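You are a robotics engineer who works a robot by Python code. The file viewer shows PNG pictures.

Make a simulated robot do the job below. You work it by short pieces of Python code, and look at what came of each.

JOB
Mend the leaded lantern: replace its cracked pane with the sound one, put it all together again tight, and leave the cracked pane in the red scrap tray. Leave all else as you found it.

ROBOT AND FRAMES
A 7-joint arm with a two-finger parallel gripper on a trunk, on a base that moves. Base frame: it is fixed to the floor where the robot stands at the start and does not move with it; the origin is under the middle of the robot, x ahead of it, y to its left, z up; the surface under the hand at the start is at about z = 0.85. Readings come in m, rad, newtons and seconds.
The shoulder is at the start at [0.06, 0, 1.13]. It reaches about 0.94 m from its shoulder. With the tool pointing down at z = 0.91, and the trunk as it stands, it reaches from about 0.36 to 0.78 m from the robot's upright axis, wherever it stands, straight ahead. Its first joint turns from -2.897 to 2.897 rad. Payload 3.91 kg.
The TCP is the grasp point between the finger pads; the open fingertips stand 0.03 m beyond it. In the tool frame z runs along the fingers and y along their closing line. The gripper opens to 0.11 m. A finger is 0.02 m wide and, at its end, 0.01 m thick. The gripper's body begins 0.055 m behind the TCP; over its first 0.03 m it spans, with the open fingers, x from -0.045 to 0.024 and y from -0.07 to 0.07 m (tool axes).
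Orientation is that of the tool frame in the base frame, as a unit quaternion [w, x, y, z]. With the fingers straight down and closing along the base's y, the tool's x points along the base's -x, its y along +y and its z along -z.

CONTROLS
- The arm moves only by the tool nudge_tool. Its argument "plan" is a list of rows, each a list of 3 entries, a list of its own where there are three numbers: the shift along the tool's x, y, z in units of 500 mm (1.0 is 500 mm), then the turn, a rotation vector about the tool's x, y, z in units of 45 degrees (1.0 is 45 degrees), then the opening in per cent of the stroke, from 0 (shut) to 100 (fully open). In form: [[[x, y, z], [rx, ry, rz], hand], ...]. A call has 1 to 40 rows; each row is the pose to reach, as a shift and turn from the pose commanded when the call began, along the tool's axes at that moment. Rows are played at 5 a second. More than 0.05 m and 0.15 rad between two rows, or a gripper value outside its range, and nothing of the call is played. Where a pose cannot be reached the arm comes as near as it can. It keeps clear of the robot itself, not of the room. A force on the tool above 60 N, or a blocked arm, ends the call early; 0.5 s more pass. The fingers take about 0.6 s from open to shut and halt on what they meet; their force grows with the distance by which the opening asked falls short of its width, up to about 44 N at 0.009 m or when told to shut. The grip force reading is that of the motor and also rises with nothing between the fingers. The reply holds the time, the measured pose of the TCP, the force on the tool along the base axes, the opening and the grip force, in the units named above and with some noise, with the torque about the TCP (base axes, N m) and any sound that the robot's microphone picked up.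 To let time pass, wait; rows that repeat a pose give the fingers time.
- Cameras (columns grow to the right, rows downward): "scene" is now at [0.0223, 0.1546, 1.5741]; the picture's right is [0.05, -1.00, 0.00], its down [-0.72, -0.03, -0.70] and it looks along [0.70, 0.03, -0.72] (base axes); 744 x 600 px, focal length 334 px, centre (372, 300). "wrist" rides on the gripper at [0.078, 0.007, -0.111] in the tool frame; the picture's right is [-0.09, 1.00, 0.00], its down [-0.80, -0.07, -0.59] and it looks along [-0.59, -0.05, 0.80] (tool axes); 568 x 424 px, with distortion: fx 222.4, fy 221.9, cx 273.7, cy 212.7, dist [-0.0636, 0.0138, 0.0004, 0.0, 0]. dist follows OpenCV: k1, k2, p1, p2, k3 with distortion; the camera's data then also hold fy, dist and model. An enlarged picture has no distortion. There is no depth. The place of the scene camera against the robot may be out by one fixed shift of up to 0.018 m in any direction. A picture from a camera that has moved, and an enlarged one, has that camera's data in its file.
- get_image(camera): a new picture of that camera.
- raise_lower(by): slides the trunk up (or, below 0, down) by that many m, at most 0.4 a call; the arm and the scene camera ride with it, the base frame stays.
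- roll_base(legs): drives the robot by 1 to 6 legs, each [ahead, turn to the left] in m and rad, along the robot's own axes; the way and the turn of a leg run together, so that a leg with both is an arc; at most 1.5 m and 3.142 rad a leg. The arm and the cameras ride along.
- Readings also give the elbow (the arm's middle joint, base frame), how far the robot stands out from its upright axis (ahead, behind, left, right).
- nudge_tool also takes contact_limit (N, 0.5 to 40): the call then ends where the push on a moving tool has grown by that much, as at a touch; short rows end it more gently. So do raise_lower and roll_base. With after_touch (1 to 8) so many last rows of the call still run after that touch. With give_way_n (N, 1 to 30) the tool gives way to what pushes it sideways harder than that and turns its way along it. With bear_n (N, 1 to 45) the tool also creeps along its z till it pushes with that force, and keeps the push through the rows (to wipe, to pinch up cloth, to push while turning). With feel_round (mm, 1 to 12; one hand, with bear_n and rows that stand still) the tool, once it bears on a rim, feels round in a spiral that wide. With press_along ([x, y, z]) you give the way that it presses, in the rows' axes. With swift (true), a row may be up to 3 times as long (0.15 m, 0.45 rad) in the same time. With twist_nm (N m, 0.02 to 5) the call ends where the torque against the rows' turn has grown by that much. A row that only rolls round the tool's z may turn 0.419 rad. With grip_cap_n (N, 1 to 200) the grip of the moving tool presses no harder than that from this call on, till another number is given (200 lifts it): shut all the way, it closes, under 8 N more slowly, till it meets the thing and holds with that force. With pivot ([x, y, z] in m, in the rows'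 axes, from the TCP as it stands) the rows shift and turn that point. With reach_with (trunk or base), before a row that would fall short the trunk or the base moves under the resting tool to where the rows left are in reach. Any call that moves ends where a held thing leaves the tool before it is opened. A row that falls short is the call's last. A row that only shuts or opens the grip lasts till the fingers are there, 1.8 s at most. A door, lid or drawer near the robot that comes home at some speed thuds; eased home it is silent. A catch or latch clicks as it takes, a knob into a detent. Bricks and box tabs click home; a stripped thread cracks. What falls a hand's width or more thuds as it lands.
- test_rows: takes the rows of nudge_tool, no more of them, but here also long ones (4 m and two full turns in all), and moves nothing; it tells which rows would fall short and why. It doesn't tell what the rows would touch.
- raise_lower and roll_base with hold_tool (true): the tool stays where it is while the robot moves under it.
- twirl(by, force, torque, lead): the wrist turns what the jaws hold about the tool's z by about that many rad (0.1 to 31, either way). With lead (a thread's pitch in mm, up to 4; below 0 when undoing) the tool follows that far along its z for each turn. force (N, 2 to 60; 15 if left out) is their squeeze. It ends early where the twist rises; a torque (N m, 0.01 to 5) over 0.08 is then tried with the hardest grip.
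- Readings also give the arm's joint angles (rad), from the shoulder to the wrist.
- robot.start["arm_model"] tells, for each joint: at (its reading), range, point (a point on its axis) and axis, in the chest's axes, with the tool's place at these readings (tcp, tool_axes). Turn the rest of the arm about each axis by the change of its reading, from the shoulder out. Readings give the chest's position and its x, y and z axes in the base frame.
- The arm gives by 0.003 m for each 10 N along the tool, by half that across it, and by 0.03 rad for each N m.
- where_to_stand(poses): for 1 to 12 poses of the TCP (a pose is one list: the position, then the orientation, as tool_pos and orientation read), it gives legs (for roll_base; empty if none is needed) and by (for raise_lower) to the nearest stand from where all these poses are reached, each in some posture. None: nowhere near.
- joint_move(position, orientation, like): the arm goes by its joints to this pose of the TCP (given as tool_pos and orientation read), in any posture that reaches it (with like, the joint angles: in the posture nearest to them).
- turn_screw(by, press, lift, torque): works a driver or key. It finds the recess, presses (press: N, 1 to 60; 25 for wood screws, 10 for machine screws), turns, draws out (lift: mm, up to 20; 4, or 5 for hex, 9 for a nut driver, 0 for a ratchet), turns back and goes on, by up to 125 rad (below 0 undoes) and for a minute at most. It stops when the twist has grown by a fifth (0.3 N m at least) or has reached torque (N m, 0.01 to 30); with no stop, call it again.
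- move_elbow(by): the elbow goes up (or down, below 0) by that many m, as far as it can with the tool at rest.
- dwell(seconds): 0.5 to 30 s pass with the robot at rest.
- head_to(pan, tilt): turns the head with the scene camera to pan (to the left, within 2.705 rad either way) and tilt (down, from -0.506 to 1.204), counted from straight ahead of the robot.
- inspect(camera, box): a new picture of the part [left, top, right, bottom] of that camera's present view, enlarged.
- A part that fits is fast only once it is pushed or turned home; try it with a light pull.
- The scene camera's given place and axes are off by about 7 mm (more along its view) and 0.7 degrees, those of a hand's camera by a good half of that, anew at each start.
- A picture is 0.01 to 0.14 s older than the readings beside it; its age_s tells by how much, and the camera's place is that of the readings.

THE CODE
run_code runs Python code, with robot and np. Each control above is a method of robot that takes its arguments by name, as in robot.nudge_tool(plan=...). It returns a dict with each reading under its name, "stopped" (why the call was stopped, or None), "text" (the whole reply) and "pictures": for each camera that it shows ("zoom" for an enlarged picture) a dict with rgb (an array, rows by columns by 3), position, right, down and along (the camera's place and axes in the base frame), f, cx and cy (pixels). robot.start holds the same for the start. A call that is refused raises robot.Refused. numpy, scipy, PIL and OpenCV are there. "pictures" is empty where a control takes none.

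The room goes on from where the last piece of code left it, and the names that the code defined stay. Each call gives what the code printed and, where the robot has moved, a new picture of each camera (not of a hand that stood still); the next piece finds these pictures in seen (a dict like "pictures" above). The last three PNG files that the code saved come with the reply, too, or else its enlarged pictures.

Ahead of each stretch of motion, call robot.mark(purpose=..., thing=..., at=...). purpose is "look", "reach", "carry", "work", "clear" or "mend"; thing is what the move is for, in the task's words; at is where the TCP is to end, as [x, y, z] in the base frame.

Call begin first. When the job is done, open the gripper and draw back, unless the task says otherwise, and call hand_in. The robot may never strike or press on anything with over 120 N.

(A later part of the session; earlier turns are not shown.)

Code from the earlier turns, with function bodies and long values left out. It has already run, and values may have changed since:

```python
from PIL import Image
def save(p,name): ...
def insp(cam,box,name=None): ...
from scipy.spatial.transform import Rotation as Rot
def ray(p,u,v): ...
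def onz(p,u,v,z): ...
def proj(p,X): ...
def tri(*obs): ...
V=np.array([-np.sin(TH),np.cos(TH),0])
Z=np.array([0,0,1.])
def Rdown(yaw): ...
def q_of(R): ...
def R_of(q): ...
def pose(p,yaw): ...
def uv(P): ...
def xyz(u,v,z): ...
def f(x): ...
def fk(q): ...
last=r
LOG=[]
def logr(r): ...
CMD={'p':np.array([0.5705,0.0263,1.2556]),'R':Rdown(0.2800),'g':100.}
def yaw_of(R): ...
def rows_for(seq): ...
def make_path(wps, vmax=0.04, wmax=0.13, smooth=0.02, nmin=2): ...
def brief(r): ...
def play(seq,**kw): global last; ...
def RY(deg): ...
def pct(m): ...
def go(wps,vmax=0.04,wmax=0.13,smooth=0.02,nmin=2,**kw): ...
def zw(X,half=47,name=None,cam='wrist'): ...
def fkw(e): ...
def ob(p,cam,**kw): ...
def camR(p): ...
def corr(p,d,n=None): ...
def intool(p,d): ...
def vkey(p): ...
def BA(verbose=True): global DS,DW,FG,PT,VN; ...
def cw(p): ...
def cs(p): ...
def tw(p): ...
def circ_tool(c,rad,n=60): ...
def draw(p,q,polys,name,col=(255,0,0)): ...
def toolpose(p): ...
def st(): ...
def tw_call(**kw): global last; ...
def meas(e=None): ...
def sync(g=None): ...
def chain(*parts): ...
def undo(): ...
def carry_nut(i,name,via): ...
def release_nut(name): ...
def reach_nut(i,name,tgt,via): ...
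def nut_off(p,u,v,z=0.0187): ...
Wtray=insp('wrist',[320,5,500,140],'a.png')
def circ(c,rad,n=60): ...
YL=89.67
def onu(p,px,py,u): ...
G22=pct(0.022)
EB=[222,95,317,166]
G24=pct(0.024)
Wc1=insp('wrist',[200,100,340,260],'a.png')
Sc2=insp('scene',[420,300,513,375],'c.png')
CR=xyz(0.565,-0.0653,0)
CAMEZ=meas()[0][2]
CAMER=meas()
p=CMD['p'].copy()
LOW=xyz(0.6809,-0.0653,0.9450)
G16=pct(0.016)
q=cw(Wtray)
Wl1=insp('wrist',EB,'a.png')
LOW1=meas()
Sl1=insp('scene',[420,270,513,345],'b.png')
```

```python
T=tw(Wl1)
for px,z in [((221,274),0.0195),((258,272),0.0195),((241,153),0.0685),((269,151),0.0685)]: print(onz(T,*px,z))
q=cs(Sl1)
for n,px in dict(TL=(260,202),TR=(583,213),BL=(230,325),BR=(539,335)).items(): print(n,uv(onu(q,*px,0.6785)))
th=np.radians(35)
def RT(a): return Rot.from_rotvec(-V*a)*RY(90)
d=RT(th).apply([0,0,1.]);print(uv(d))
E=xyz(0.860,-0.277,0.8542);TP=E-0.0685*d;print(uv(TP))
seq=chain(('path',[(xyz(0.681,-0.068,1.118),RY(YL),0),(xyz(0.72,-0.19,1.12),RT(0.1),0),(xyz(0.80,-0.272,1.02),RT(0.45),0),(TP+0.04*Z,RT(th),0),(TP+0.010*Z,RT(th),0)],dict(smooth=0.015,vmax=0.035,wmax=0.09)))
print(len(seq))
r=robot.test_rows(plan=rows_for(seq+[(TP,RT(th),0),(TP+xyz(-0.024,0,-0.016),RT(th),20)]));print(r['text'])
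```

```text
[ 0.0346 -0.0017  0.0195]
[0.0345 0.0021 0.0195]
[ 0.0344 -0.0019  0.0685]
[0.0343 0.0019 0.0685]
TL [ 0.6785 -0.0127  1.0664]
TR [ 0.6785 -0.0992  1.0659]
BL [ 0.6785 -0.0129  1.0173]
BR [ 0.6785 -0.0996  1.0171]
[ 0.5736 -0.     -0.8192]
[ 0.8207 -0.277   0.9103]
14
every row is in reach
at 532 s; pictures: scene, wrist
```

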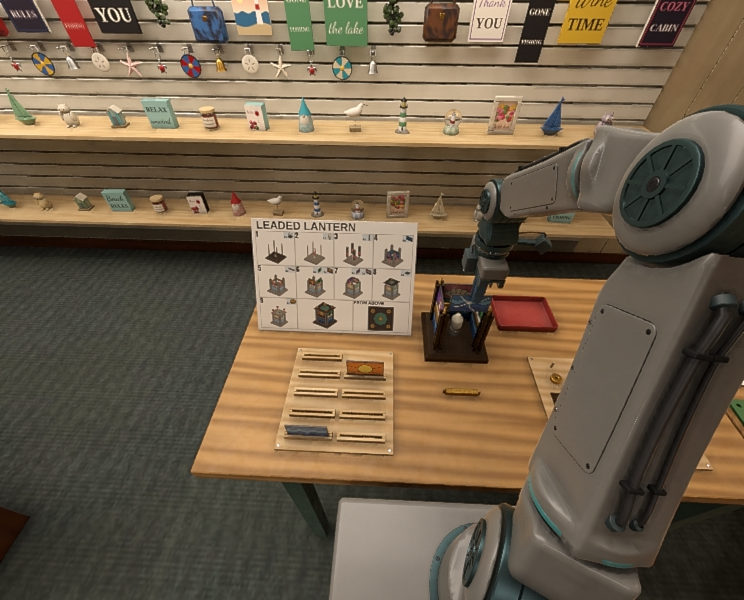

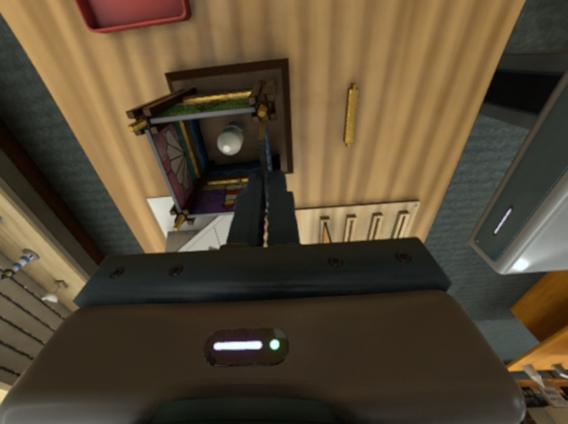

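```python
robot.mark(purpose="carry",thing="cracked pane",at=list(TP))
seq=chain(('path',[(xyz(0.6809,-0.0653,1.128),RY(YL),0),(xyz(0.72,-0.19,1.128),RT(0.1),0),(xyz(0.80,-0.272,1.02),RT(0.45),0),(TP+0.04*Z,RT(th),0),(TP+0.010*Z,RT(th),0)],dict(smooth=0.012,vmax=0.035,wmax=0.09)))
print([np.round(uv(s[0]),3) for s in seq[:4]])
r=play(seq);st()
Wt=insp('wrist',[130,20,400,222],'a.png')
St=insp('scene',[470,270,580,358],'b.png')
```

```text
[array([ 0.681, -0.065,  1.096]), array([ 0.683, -0.072,  1.125]), array([ 0.693, -0.104,  1.128]), array([ 0.703, -0.136,  1.128])]
stopped: None | t 535.4 | uvz [ 0.8192 -0.2788  0.9189] yaw 90.3 | F [-0.1, 0.2, 0.1] T [-0.04, 0.0, -0.01] | open 0.0028 27.1 | q [0.778, 0.948, 0.454, 1.58, -0.22, 0.143, -1.965]
   > joints allow a turn about the tool's z of: [6.109, -1.92]
fk [ 0.8197 -0.2801  0.9188] read [ 0.8192 -0.2788  0.9189] cmd [ 0.8207 -0.277   0.9203] cam [ 0.8204 -0.28    0.9218] tilt [0.0016 0.0004 0.0023]
at 535 s; pictures: scene, wrist, a.png, b.png
```

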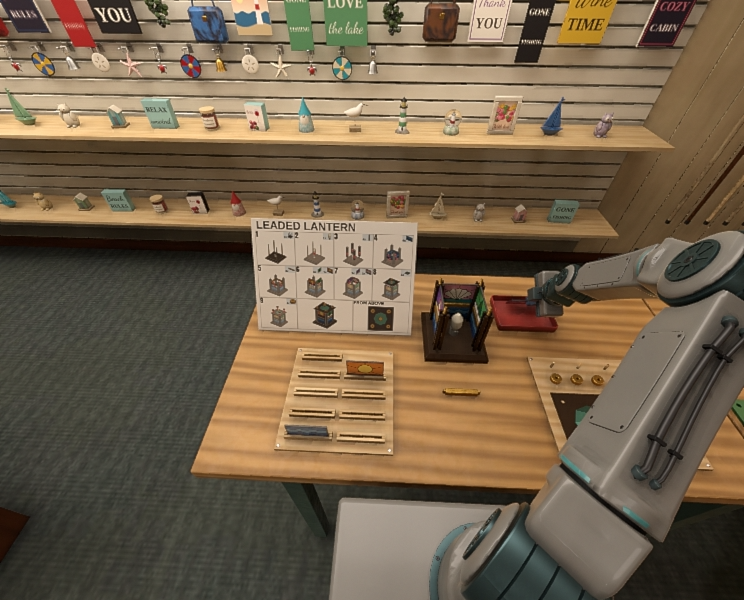

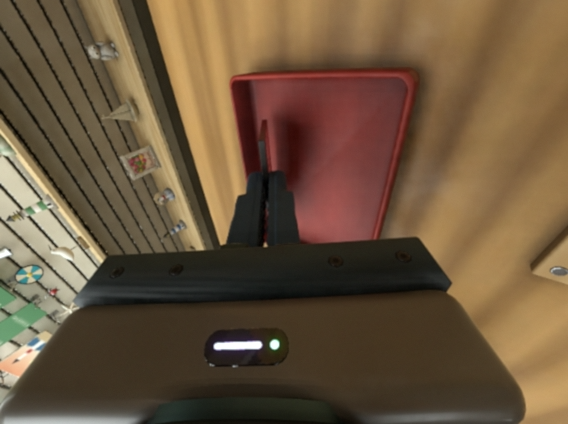

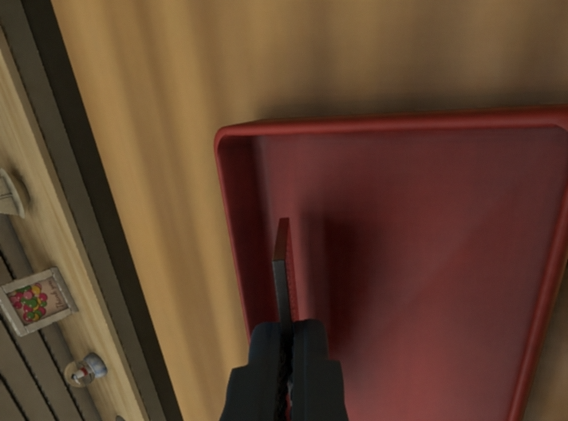

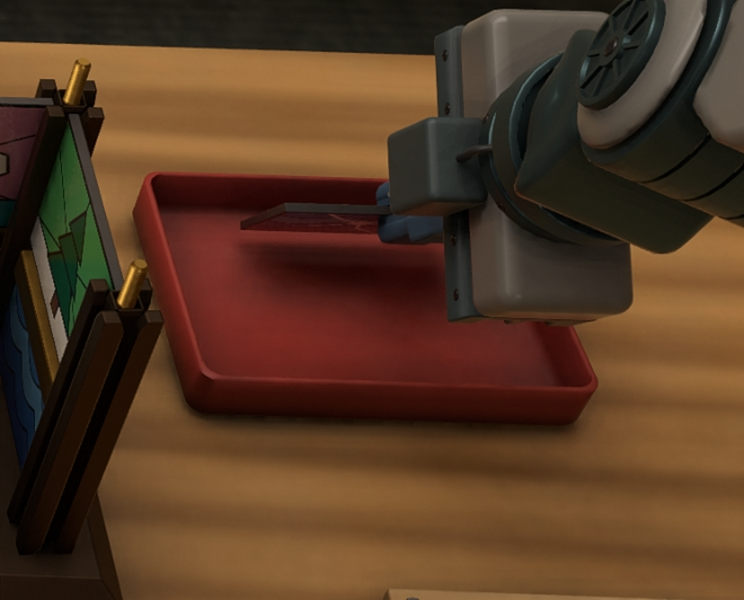

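```python
r=play([(TP+dz*Z,RT(th),0) for dz in (0.007,0.004,0.002,0,-0.0015,-0.003,-0.0045)],contact_limit=2.5);st()
St=insp('scene',[470,270,580,358],'b.png')
```

```text
stopped: stopped in row 6: the force on the tool changed by as much as was asked; the commanded pose now lies on the row's line, as far along as the tool got | t 537.1 | uvz [ 0.8201 -0.2774  0.9105] yaw 90.1 | F [-0.7, 0.2, 0.6] T [-0.02, 0.0, 0.02] | open 0.0028 28.1 | q [0.771, 0.963, 0.447, 1.581, -0.225, 0.12, -1.962]
   > joints allow a turn about the tool's z of: [6.283, -1.92]
   > stopped in row 6: the force on the tool changed by as much as was asked; the commanded pose now lies on the row's line, as far along as the tool got
fk [ 0.8204 -0.2784  0.9102] read [ 0.8201 -0.2774  0.9105] cmd [ 0.8201 -0.2774  0.9105] cam [ 0.8196 -0.2787  0.9115] tilt [ 0.0003 -0.0024  0.0003]
at 537 s; pictures: scene, wrist, b.png
```

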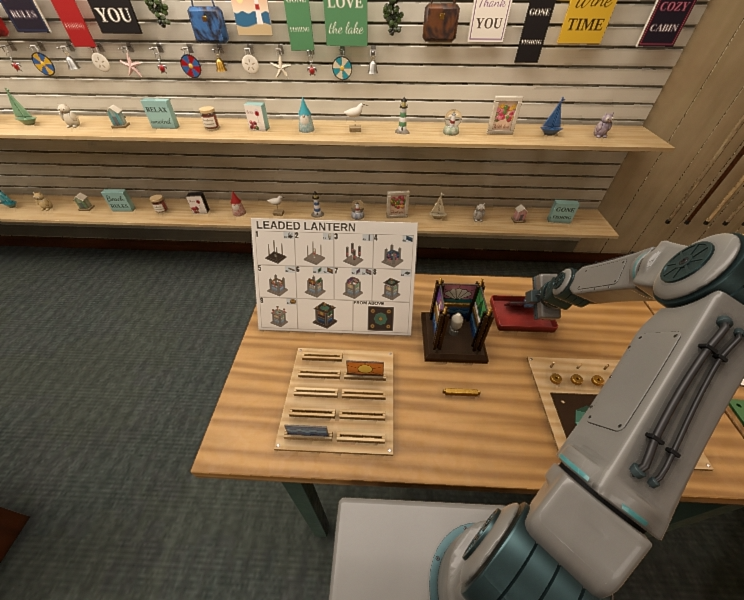

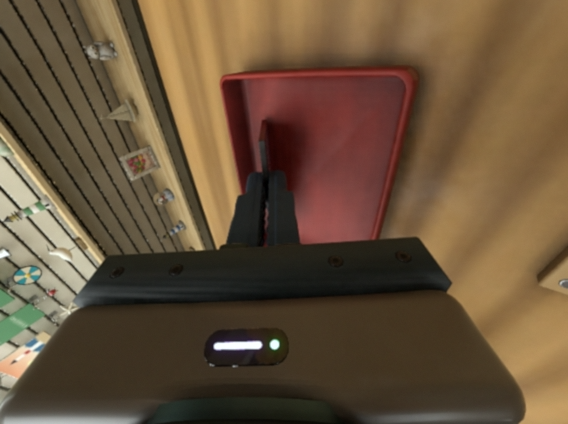

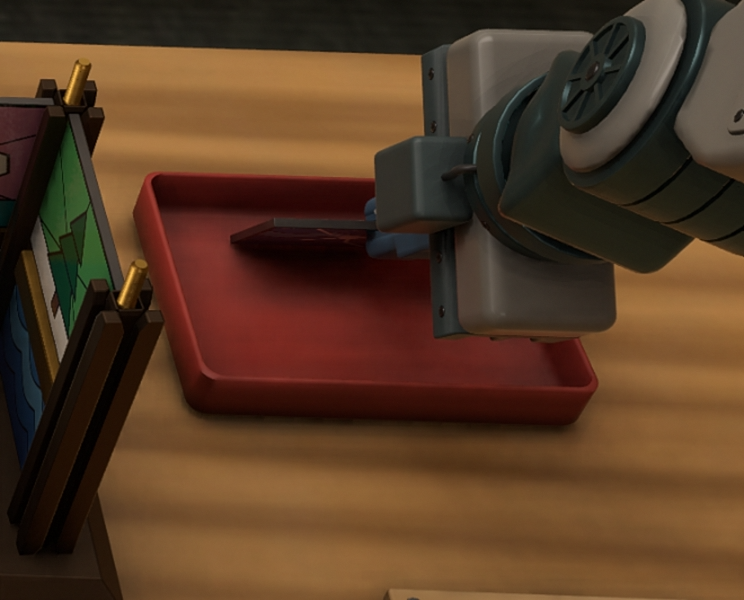

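```python
CMD['p']=TP.copy();CMD['p'][2]=meas()[0][2];CMD['R']=RT(th);p=CMD['p'].copy()
robot.mark(purpose="clear",thing="cracked pane",at=list(p+xyz(-0.034,0,0.025)))
r=play([(p+xyz(a,0,b),RT(th),G22) for a,b in [(0,0),(-0.004,-0.002),(-0.009,-0.007),(-0.014,-0.012),(-0.019,-0.0145),(-0.025,-0.0145),(-0.028,-0.008),(-0.031,0.006),(-0.034,0.025)]]);st()
St=insp('scene',[470,270,580,358],'b.png')
Sp2=insp('scene',[275,412,345,468],'a.png')
```

```text
stopped: None | t 539.6 | uvz [ 0.7869 -0.276   0.9362] yaw 90.1 | F [0.7, -1.0, -0.8] T [-0.01, 0.0, 0.01] | open 0.0217 0.0 | q [0.836, 0.866, 0.478, 1.709, -0.239, 0.11, -1.951]
   > joints allow a turn about the tool's z of: [6.283, -1.92]
fk [ 0.7864 -0.2776  0.9352] read [ 0.7869 -0.276   0.9362] cmd [ 0.7867 -0.277   0.9356] cam [ 0.7872 -0.2772  0.9367] tilt [-0.002   0.0051  0.0004]
at 540 s; pictures: scene, wrist, b.png, a.png
```

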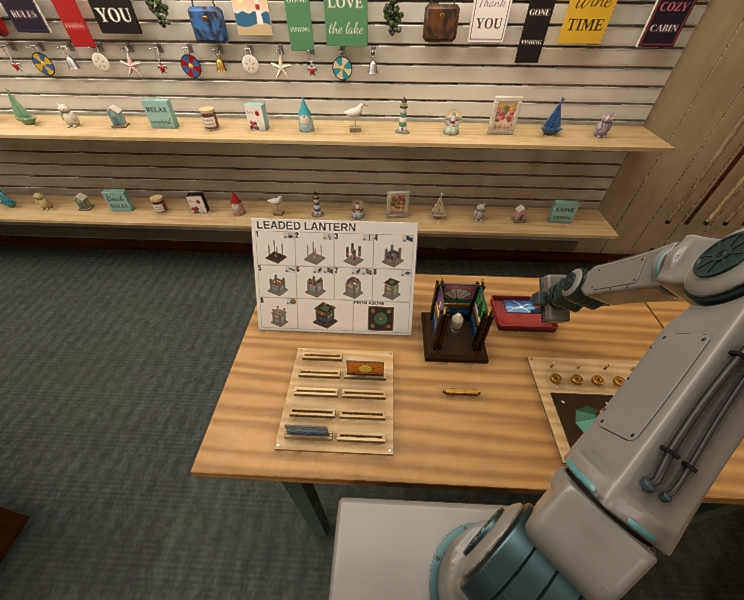

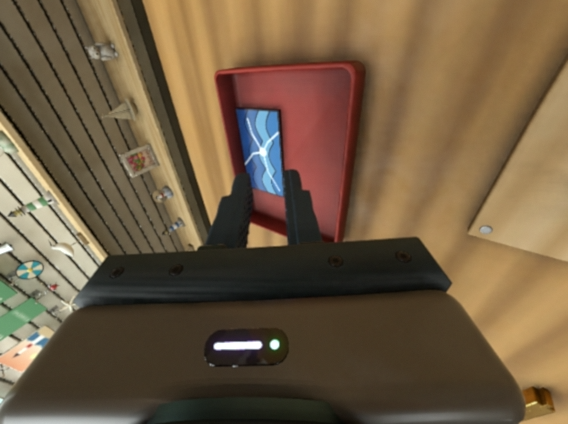

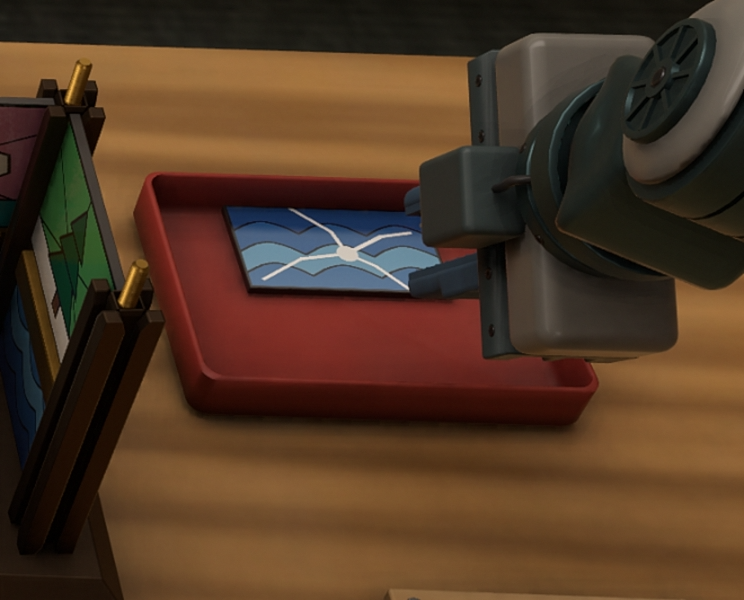

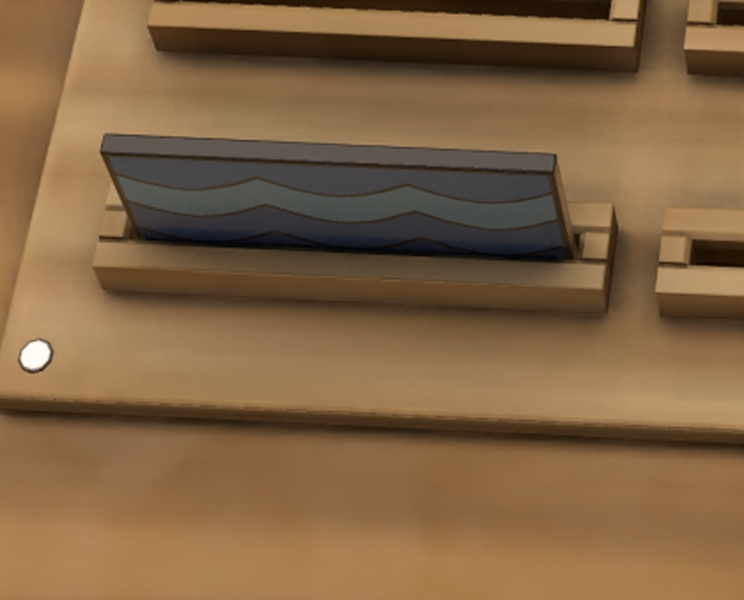

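```python
NEW=xyz(0.4468,0.2752,0.9280)
robot.mark(purpose="reach",thing="sound pane",at=list(NEW))
r=play(chain(('path',[(xyz(0.735,-0.27,1.01),RT(0.35),G22),(xyz(0.575,-0.11,1.065),RY(90),G22),(xyz(0.465,0.21,1.03),RY(YL),G22),(NEW+0.05*Z,RY(YL),G22),(NEW+0.025*Z,RY(YL),G22),(NEW,RY(YL),G22)],dict(smooth=0.014,wmax=0.1))));st()
Wp=insp('wrist',EB,'a.png')
Wp2=insp('wrist',[200,100,340,260],'c.png')
Sp3=insp('scene',[270,400,350,465],'b.png')
```

```text
stopped: None | t 544.4 | uvz [0.447  0.2766 0.9265] yaw 89.8 | F [-0.1, -0.9, -0.9] T [0.01, -0.02, 0.0] | open 0.0217 0.1 | q [-0.466, 0.564, 0.48, 2.238, -0.593, 0.464, -0.147]
   > joints allow a turn about the tool's z of: [4.712, -3.316]
fk [0.4471 0.2757 0.9271] read [0.447  0.2766 0.9265] cmd [0.4468 0.2752 0.928 ] cam [0.447  0.276  0.9287] tilt [-0.0024 -0.0027  0.0026]
at 544 s; pictures: scene, wrist, a.png, c.png, b.png
```

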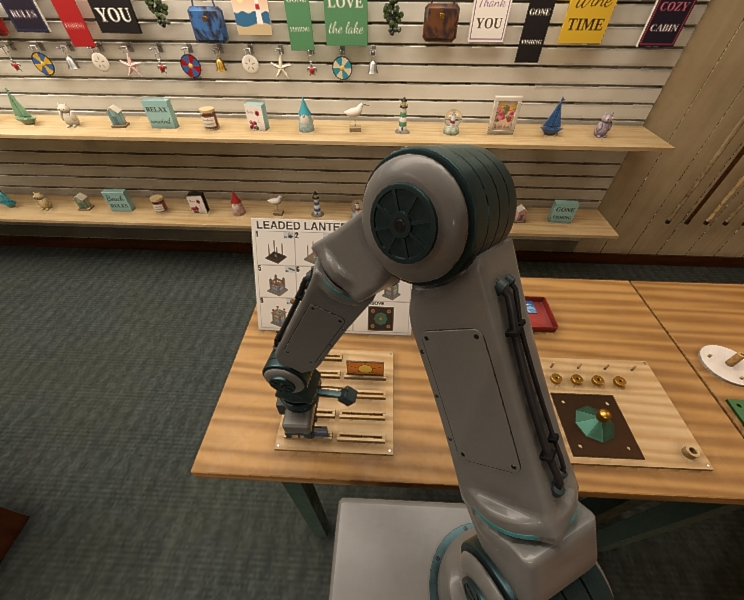

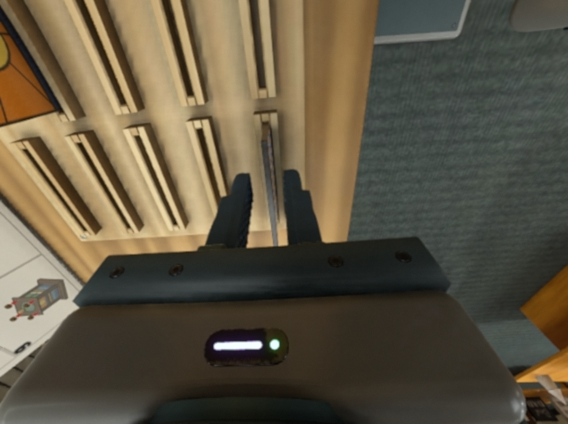

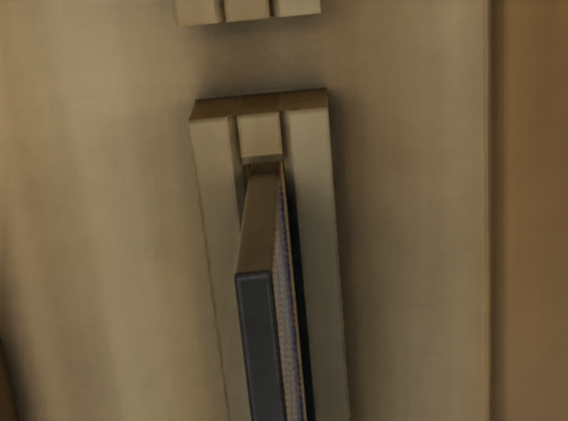

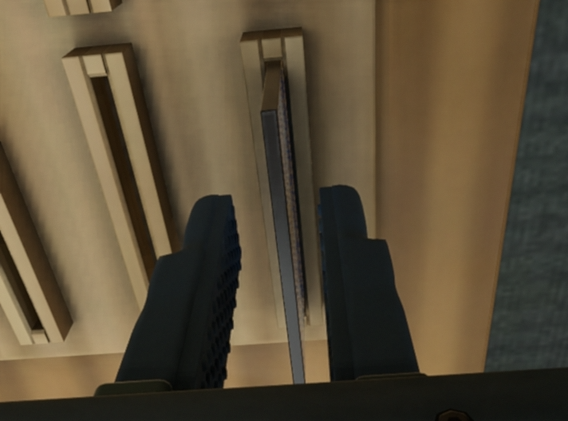

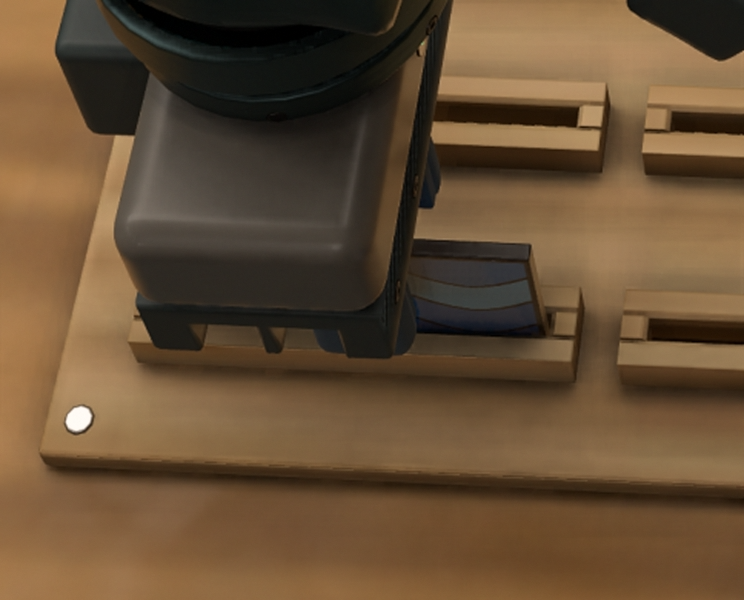

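```python
NEW=xyz(0.4454,0.2752,0.9280)
robot.mark(purpose="carry",thing="sound pane",at=list(LOW))
r=play([(NEW,RY(YL),0)],grip_cap_n=30);st()
r=play([(NEW+dz*Z,RY(YL),0) for dz in (0.003,0.009,0.017,0.024)],contact_limit=8);st()
Wp1=insp('wrist',EB,'a.png')
if not r['stopped']:
    HOV=xyz(0.6812,-0.0653,1.0885)
    r=play(chain(('path',[(NEW+0.07*Z,RY(YL),0),(xyz(0.55,0.10,1.11),RY(YL),0),(xyz(0.655,-0.05,1.135),RY(YL),0),(HOV+0.035*Z,RY(YL),0),(HOV+0.018*Z,RY(YL),0)],dict(smooth=0.012,vmax=0.035))));st()
    Wp2=insp('wrist',EB,'b.png')
    Sp2=insp('scene',[420,270,513,345],'c.png')
```

```text
stopped: None | t 545.6 | uvz [0.4451 0.2772 0.9275] yaw 89.8 | F [-0.3, 0.3, 0.3] T [0.01, -0.05, -0.01] | open 0.0024 27.0 | q [-0.469, 0.562, 0.478, 2.243, -0.593, 0.461, -0.143]
   > joints allow a turn about the tool's z of: [4.712, -3.316]
fk [0.4455 0.2747 0.9268] read [0.4451 0.2772 0.9275] cmd [0.4454 0.2752 0.928 ] cam [0.4457 0.276  0.9289] tilt [-0.0034 -0.0025  0.0011]
stopped: None | t 547.0 | uvz [0.4461 0.2749 0.9521] yaw 89.8 | F [0.7, 0.6, -0.6] T [-0.03, 0.02, -0.01] | open 0.0027 27.4 | q [-0.415, 0.506, 0.538, 2.243, -0.536, 0.518, -0.197]
   > joints allow a turn about the tool's z of: [4.712, -3.316]
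fk [0.4459 0.2734 0.9514] read [0.4461 0.2749 0.9521] cmd [0.4454 0.2752 0.952 ] cam [0.4458 0.2736 0.9545] tilt [-0.0029 -0.0039  0.0022]
stopped: None | t 550.6 | uvz [ 0.6826 -0.0648  1.1064] yaw 89.6 | F [-0.3, 0.8, -0.1] T [0.01, -0.01, 0.0] | open 0.0027 27.6 | q [0.483, 0.407, 0.503, 1.775, -0.225, 1.021, -1.463]
   > joints allow a turn about the tool's z of: [5.585, -2.269]
fk [ 0.6824 -0.0656  1.1058] read [ 0.6826 -0.0648  1.1064] cmd [ 0.6812 -0.0653  1.1065] cam [ 0.6834 -0.0655  1.1063] tilt [-0.0003  0.0042  0.0001]
at 551 s; pictures: scene, wrist, a.png, b.png, c.png
```

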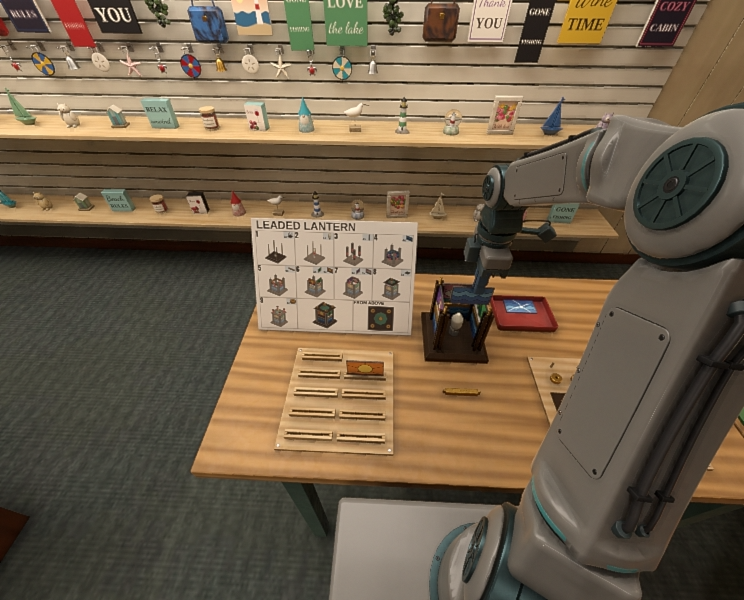

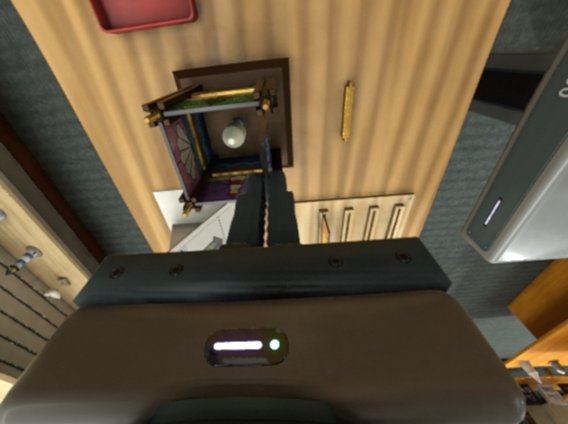

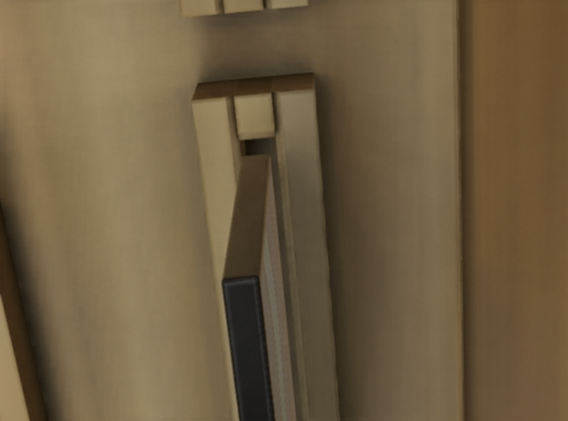

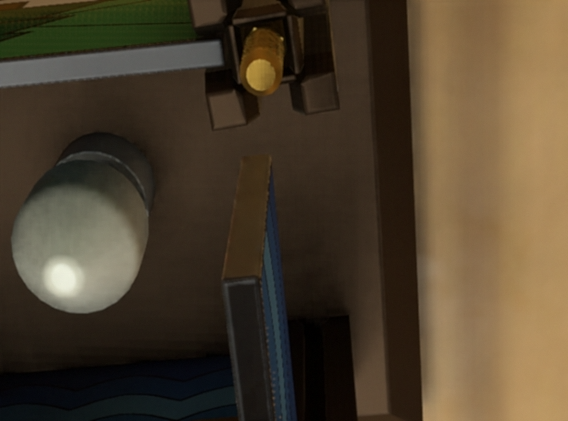

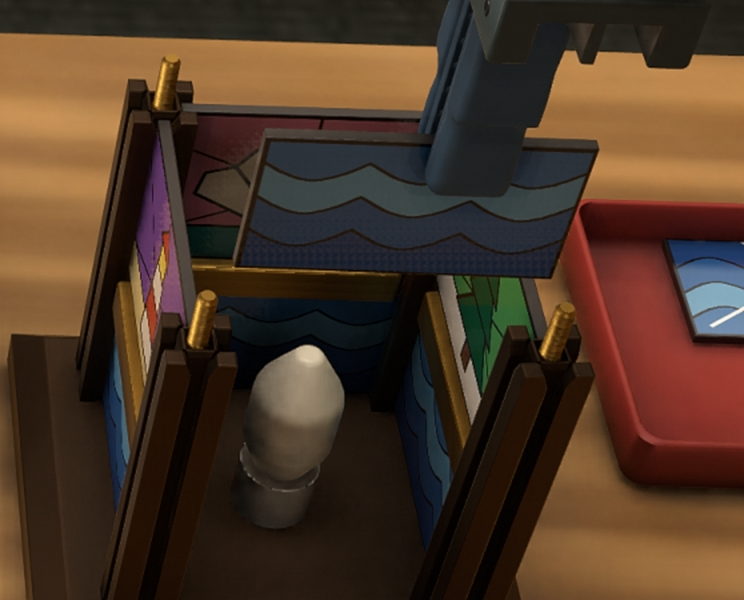

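```python
T=tw(Wp2)
print('rod',onz(T,261,74,0.0797),'ref rod',onz(tw(Wl1),239,117,0.0592))
for px,z in [((223,280),0.019),((260,278),0.019),((242,157),0.068),((271,155),0.068)]: print(onz(T,*px,z))
q=cs(Sp2)
for n,px in dict(TL=(270,137),TR=(598,149),BL=(238,267),BR=(552,277)).items(): print(n,uv(onu(q,*px,0.6805)))
print(uv(LOW1[0]),uv(meas()[0]))
```

```text
rod [0.0417 0.0013 0.0797] ref rod [ 0.0408 -0.0009  0.0592]
[ 0.0341 -0.0015  0.019 ]
[0.034  0.0022 0.019 ]
[ 0.034  -0.0018  0.068 ]
[0.0339 0.0021 0.068 ]
TL [ 0.6805 -0.0119  1.088 ]
TR [ 0.6805 -0.0981  1.0872]
BL [ 0.6805 -0.0119  1.0383]
BR [ 0.6805 -0.0984  1.0381]
[ 0.6798 -0.065   1.0858] [ 0.6828 -0.0653  1.1062]
at 551 s; pictures: none, as the robot has not moved
```

```python
robot.mark(purpose="work",thing="sound pane",at=list(LOW))
IN=xyz(0.6807,-0.0660,0)
r=play([(IN+z*Z,RY(YL),0) for z in (1.102,1.094,1.086,1.081,1.079)],contact_limit=3);st()
Wp2=insp('wrist',EB,'b.png')
Sp2=insp('scene',[430,285,505,345],'c.png')
```

```text
stopped: None | t 552.2 | uvz [ 0.6822 -0.0658  1.0793] yaw 89.6 | F [0.7, 0.7, -0.2] T [-0.02, -0.01, -0.01] | open 0.0027 27.1 | q [0.473, 0.44, 0.489, 1.813, -0.248, 0.951, -1.447]
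   > joints allow a turn about the tool's z of: [5.585, -2.269]
fk [ 0.6819 -0.0661  1.0784] read [ 0.6822 -0.0658  1.0793] cmd [ 0.6807 -0.066   1.079 ] cam [ 0.6814 -0.0662  1.08  ] tilt [-0.0002  0.0016  0.0015]
at 552 s; pictures: scene, wrist, b.png, c.png
```

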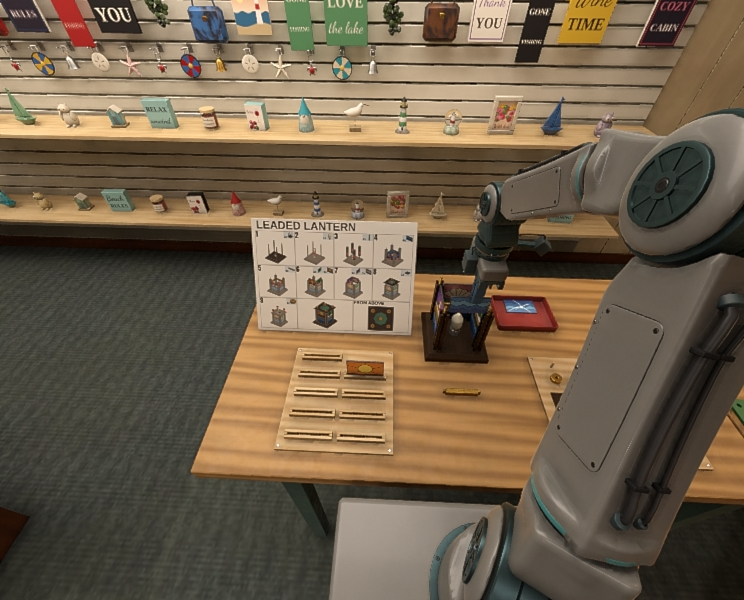

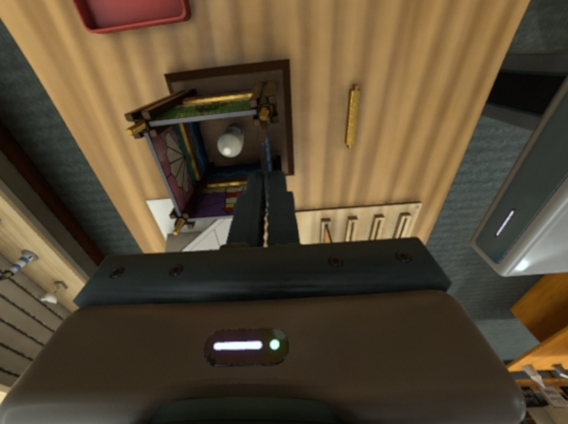

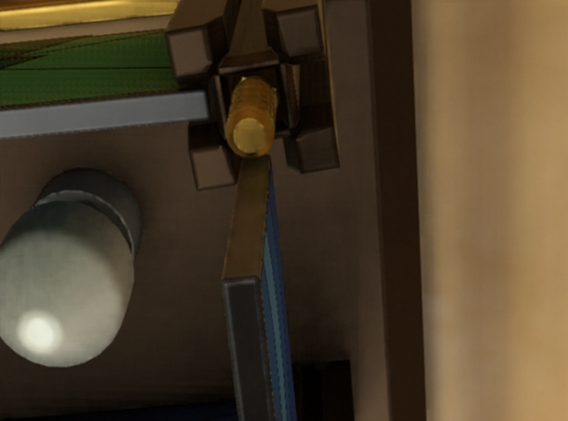

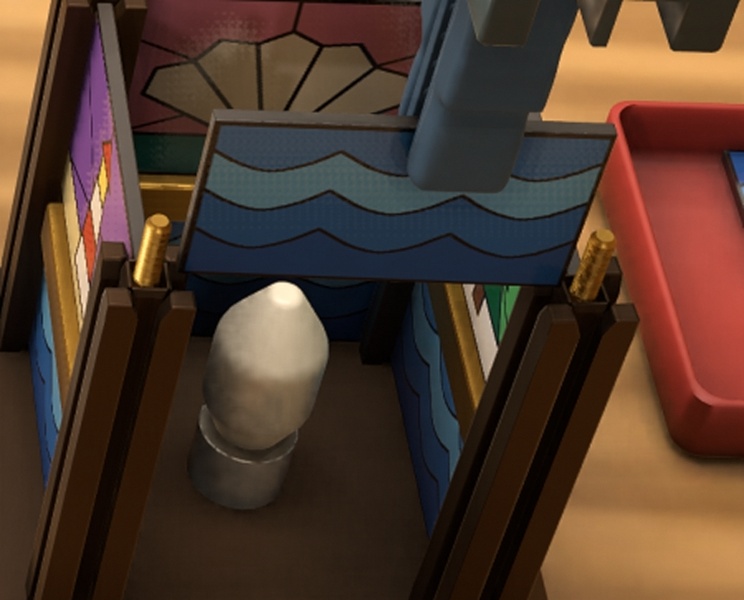

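```python
print(onz(tw(Wp2),248,135,0.0528))
IN=xyz(0.6805,-0.0657,0)
r=play([(IN+z*Z,RY(YL),0) for z in (1.076,1.073,1.069,1.063,1.05,1.03,1.01,0.99,0.97,0.955,0.950,0.947,0.9445,0.9425,0.9405)],contact_limit=5);st()
Wp3=insp('wrist',[200,120,340,260],'a.png')
Sp3=insp('scene',[420,290,513,365],'b.png')
```

```text
[0.0401 0.0004 0.0528]
stopped: stopped in row 14: the force on the tool changed by as much as was asked; the commanded pose now lies on the row's line, as far along as the tool got | t 558.7 | uvz [ 0.6803 -0.0642  0.9455] yaw 89.6 | F [-0.4, -0.5, 0.2] T [-0.04, -0.02, 0.0] | open 0.0027 27.4 | q [0.386, 0.656, 0.38, 1.906, -0.384, 0.653, -1.335]
   > joints allow a turn about the tool's z of: [5.585, -2.269]
   > stopped in row 14: the force on the tool changed by as much as was asked; the commanded pose now lies on the row's line, as far along as the tool got
fk [ 0.6804 -0.0665  0.9453] read [ 0.6803 -0.0642  0.9455] cmd [ 0.6803 -0.0642  0.9455] cam [ 0.681  -0.0663  0.9472] tilt [ 0.0011  0.002  -0.0005]
at 559 s; pictures: scene, wrist, a.png, b.png
```

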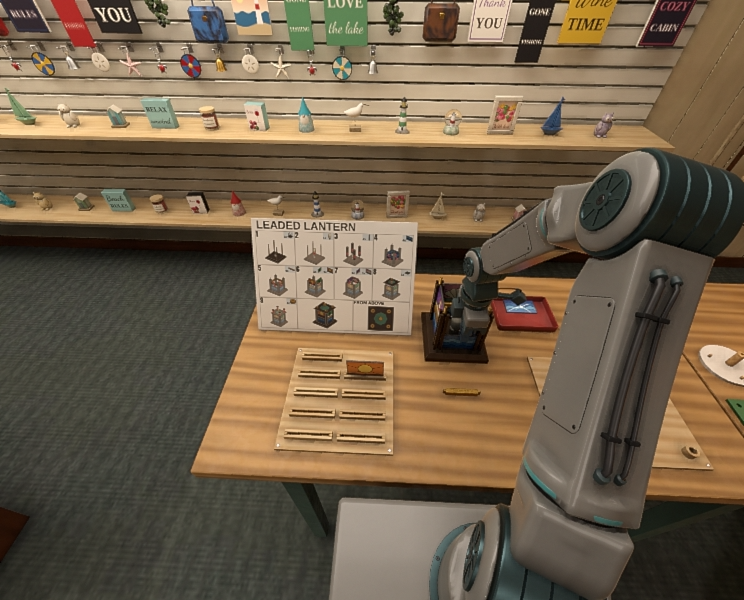

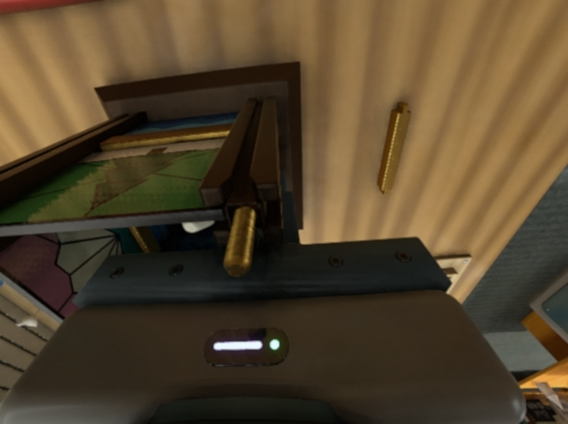

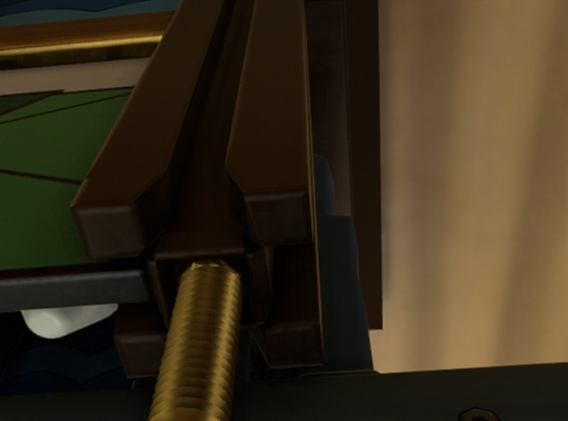

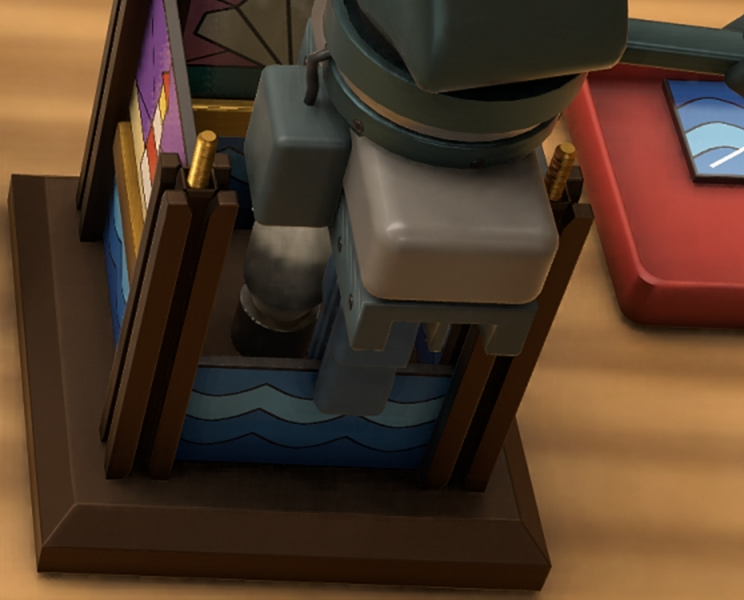

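```python
z=meas()[0][2];CMD['p']=IN+z*Z;CMD['R']=RY(YL);p=CMD['p'].copy()
robot.mark(purpose="clear",thing="sound pane",at=list(IN+0.985*Z))
r=play([(p,RY(YL),G16),(p+0.005*Z,RY(YL),G16),(p+0.02*Z,RY(YL),G16),(p+0.036*Z,RY(YL),G16)])
CG=CR+CAMEZ*Z
robot.mark(purpose="reach",thing="front lead bar",at=list(CG))
r=play(chain(('path',[(IN+1.005*Z,RY(YL),G16),(xyz(0.60,-0.0653,1.005),RY(YL),G24),(CR+0.97*Z,RY(YL),G24),(CG+0.025*Z,RY(YL),G24),(CG,RY(YL),G24)],dict(smooth=0.012,vmax=0.035))));st()
Wc3=insp('wrist',[200,100,340,260],'a.png')
Sc3=insp('scene',[420,290,513,365],'b.png')
print(uv(CAMER[0]))
```

```text
stopped: None | t 560.0 | uvz [ 0.6804 -0.0654  0.9824] yaw 89.6 | F [-0.2, 0.5, -0.1] T [0.02, 0.02, -0.01] | open 0.0158 0.0 | q [0.415, 0.588, 0.415, 1.894, -0.346, 0.731, -1.368]
   > joints allow a turn about the tool's z of: [5.585, -2.269]
stopped: None | t 562.0 | uvz [ 0.5661 -0.0664  0.8837] yaw 89.6 | F [0.4, 0.2, 0.1] T [0.02, 0.01, 0.01] | open 0.0241 0.1 | q [0.321, 0.618, 0.229, 2.29, -0.503, 0.278, -1.213]
   > joints allow a turn about the tool's z of: [5.76, -2.443]
fk [ 0.565  -0.0654  0.8846] read [ 0.5661 -0.0664  0.8837] cmd [ 0.565  -0.0653  0.8847] cam [ 0.5649 -0.065   0.8845] tilt [-0.0004 -0.0011 -0.0014]
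[ 0.5651 -0.0657  0.8847]
at 562 s; pictures: scene, wrist, a.png, b.png
```

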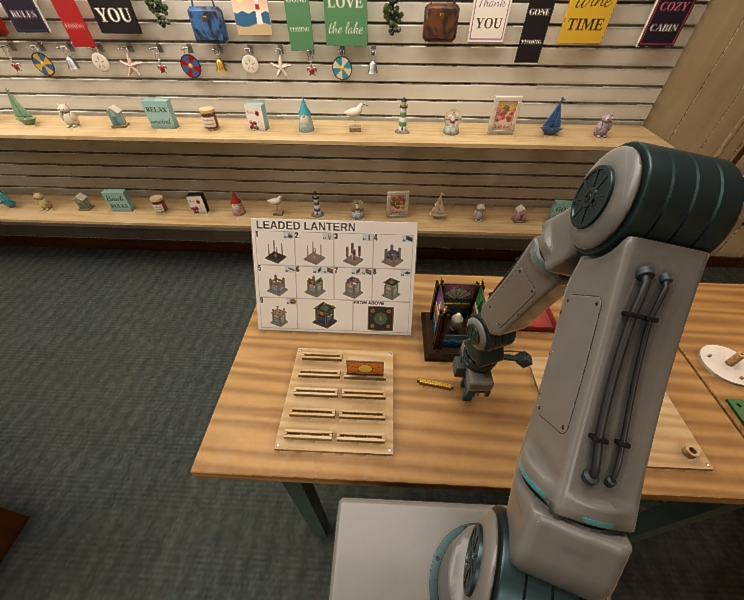

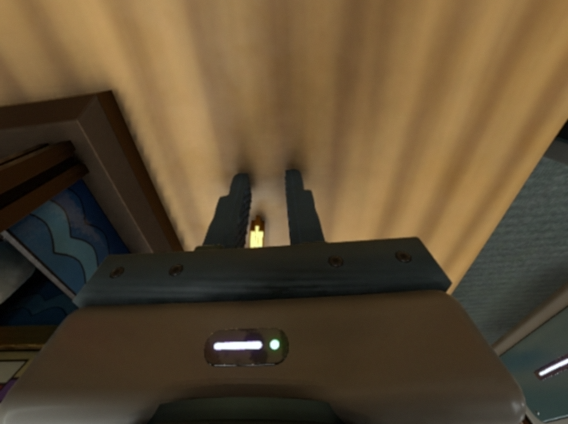

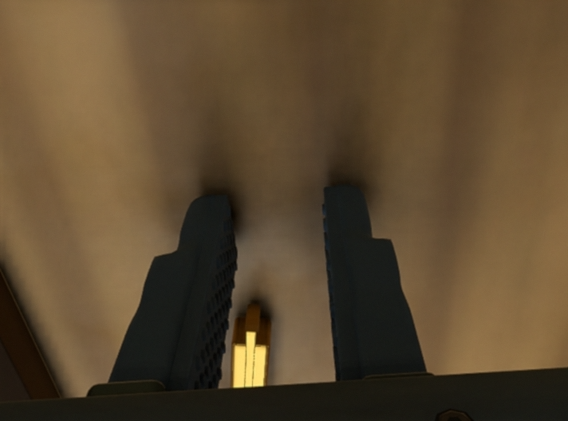

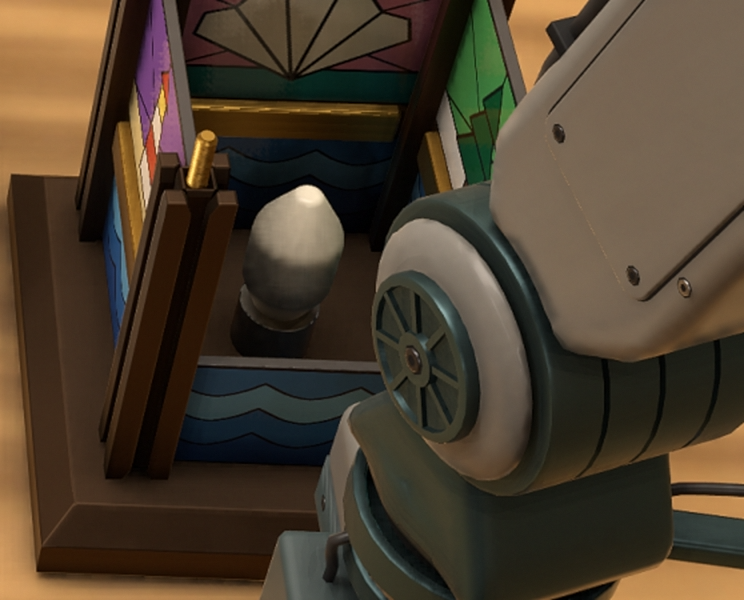

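```python
print(last['text'])
Sb=insp('scene',[405,362,467,412],'a.png')
Wb=insp('wrist',[222,190,300,248],'b.png')
```

```text
clock: 562.0
tool_pos: [0.562, 0.0952, 0.8837]
orientation: [-0.001, 0.798, -0.602, 0.002]
ft_force: [0.4, 0.2, 0.1]
ft_torque: [0.02, 0.01, 0.01]
opening: 0.0241
gripper_force: 0.1
joint angles: [0.321, 0.618, 0.229, 2.29, -0.503, 0.278, -1.213]
elbow: [0.4463, 0.0383, 1.4162]
joints allow a turn about the tool's z of: [5.76, -2.443]
trunk travel left (down, up): [-0.573, 0.037]
robot x, y, heading: [0.14, 0.0214, 0.28]
stands out: [0.483, 0.25, 0.258, 0.258]
chest position: [0.1384, 0.0194, 1.1285]
chest axes: [[0.9605, 0.2781, 0.0001], [-0.2781, 0.9605, 0.0001], [-0.0001, -0.0001, 1.0]]
head pan, tilt: [0.047, 0.799]
at 562 s; pictures: a.png, b.png
```

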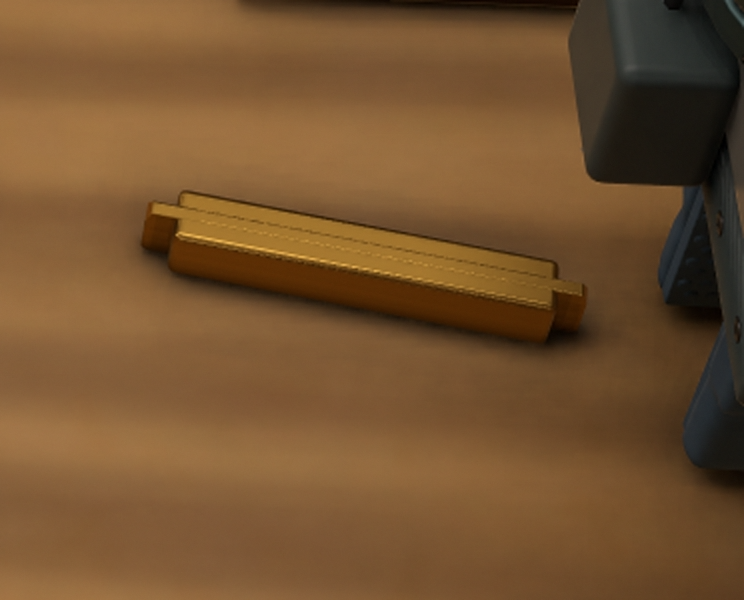

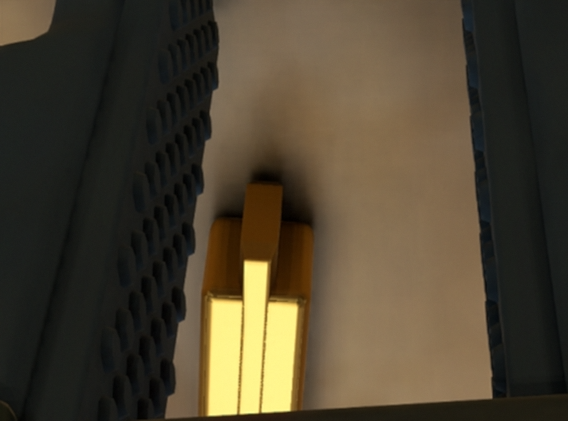

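```python
for e in LOG[-14:]: print(e['clock'],e['chest position'],e['chest axes'][0],e['ft_force'])
q=cs(Sb)
ZT=0.865
A=onz(q,150,208,ZT);B=onz(q,585,290,ZT);print(uv(A),uv(B),np.linalg.norm(A-B))
a=onz(q,177,238,ZT);b=onz(q,551,309,ZT);print(uv(a),uv(b),np.linalg.norm(a-b))
a2=onz(q,170,268,0.85);b2=onz(q,546,342,0.85);print(uv(a2),uv(b2))
q=cw(Wb)
print(uv(onz(q,257,261,ZT)),uv(onz(q,249,412,ZT)),uv(onz(q,265,183,0.85)))
dd=uv(a-b);print('angle',np.degrees(np.arctan2(-dd[0],dd[1])))
```

```text
525.0 [0.1391, 0.0186, 1.1282] [0.9605, 0.2782, -0.0003] [0.7, -0.5, -0.3]
526.1 [0.1389, 0.0185, 1.1282] [0.9605, 0.2782, -0.0001] [0.4, 0.5, 1.0]
532.2 [0.1388, 0.0185, 1.1282] [0.9605, 0.2782, 0.0] [-0.4, -0.9, -0.1]
535.4 [0.139, 0.0184, 1.1282] [0.9605, 0.2782, -0.0001] [-0.1, 0.2, 0.1]
537.1 [0.1388, 0.0184, 1.1281] [0.9605, 0.2782, 0.0] [-0.7, 0.2, 0.6]
539.6 [0.139, 0.0183, 1.1281] [0.9605, 0.2783, -0.0001] [0.7, -1.0, -0.8]
544.4 [0.1387, 0.0186, 1.1282] [0.9605, 0.2782, 0.0] [-0.1, -0.9, -0.9]
545.6 [0.1388, 0.0186, 1.1282] [0.9605, 0.2782, 0.0] [-0.3, 0.3, 0.3]
547.0 [0.1388, 0.0186, 1.1282] [0.9605, 0.2782, 0.0] [0.7, 0.6, -0.6]
550.6 [0.139, 0.0183, 1.1277] [0.9605, 0.2782, -0.0001] [-0.3, 0.8, -0.1]
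552.2 [0.1389, 0.0185, 1.1277] [0.9605, 0.2782, -0.0001] [0.7, 0.7, -0.2]
558.7 [0.1388, 0.0185, 1.1277] [0.9605, 0.2782, 0.0] [-0.4, -0.5, 0.2]
560.0 [0.1387, 0.0196, 1.1284] [0.9605, 0.2783, -0.0002] [-0.2, 0.5, -0.1]
562.0 [0.1384, 0.0194, 1.1285] [0.9605, 0.2781, 0.0001] [0.4, 0.2, 0.1]
[0.5905 0.0472 0.865 ] [ 0.5757 -0.0377  0.865 ] 0.08618634370010962
[0.5839 0.0422 0.865 ] [ 0.5712 -0.0304  0.865 ] 0.07375680557376614
[0.5859 0.0419 0.85  ] [ 0.5724 -0.0322  0.85  ]
[ 0.5757 -0.0354  0.865 ] [ 0.5796 -0.0135  0.865 ] [ 0.5759 -0.0343  0.85  ]
angle -9.959223007529458
at 562 s; pictures: none, as the robot has not moved
```

```python
CG2=xyz(0.5815,-0.0019,0.8847);G44=pct(0.044)
robot.mark(purpose="mend",thing="front lead bar",at=list(CG2))
r=play(chain(('path',[(xyz(0.568,-0.062,0.892),RY(87),G44),(xyz(0.576,-0.035,0.894),RY(82),G44),(xyz(0.5805,-0.008,0.891),RY(80.04),pct(0.04)),(CG2,RY(80.04),pct(0.036))],dict(smooth=0.006,vmax=0.012,wmax=0.05))));st()
Wc3=insp('wrist',[200,100,340,260],'a.png')
Image.fromarray(Wc1['rgb']).save('b.png')
```

```text
stopped: None | t 564.4 | uvz [ 0.5805 -0.0008  0.885 ] yaw 79.9 | F [-0.6, 0.1, -0.3] T [0.01, -0.03, -0.05] | open 0.0361 0.0 | q [0.115, 0.627, 0.194, 2.244, -0.401, 0.304, -0.969]
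   > joints allow a turn about the tool's z of: [5.411, -2.793]
fk [ 0.5815 -0.0013  0.8856] read [ 0.5805 -0.0008  0.885 ] cmd [ 0.5815 -0.0019  0.8847] cam [ 0.5814 -0.0016  0.8877] tilt [-0.0041  0.0005 -0.0032]
at 564 s; pictures: scene, wrist, a.png, b.png
```

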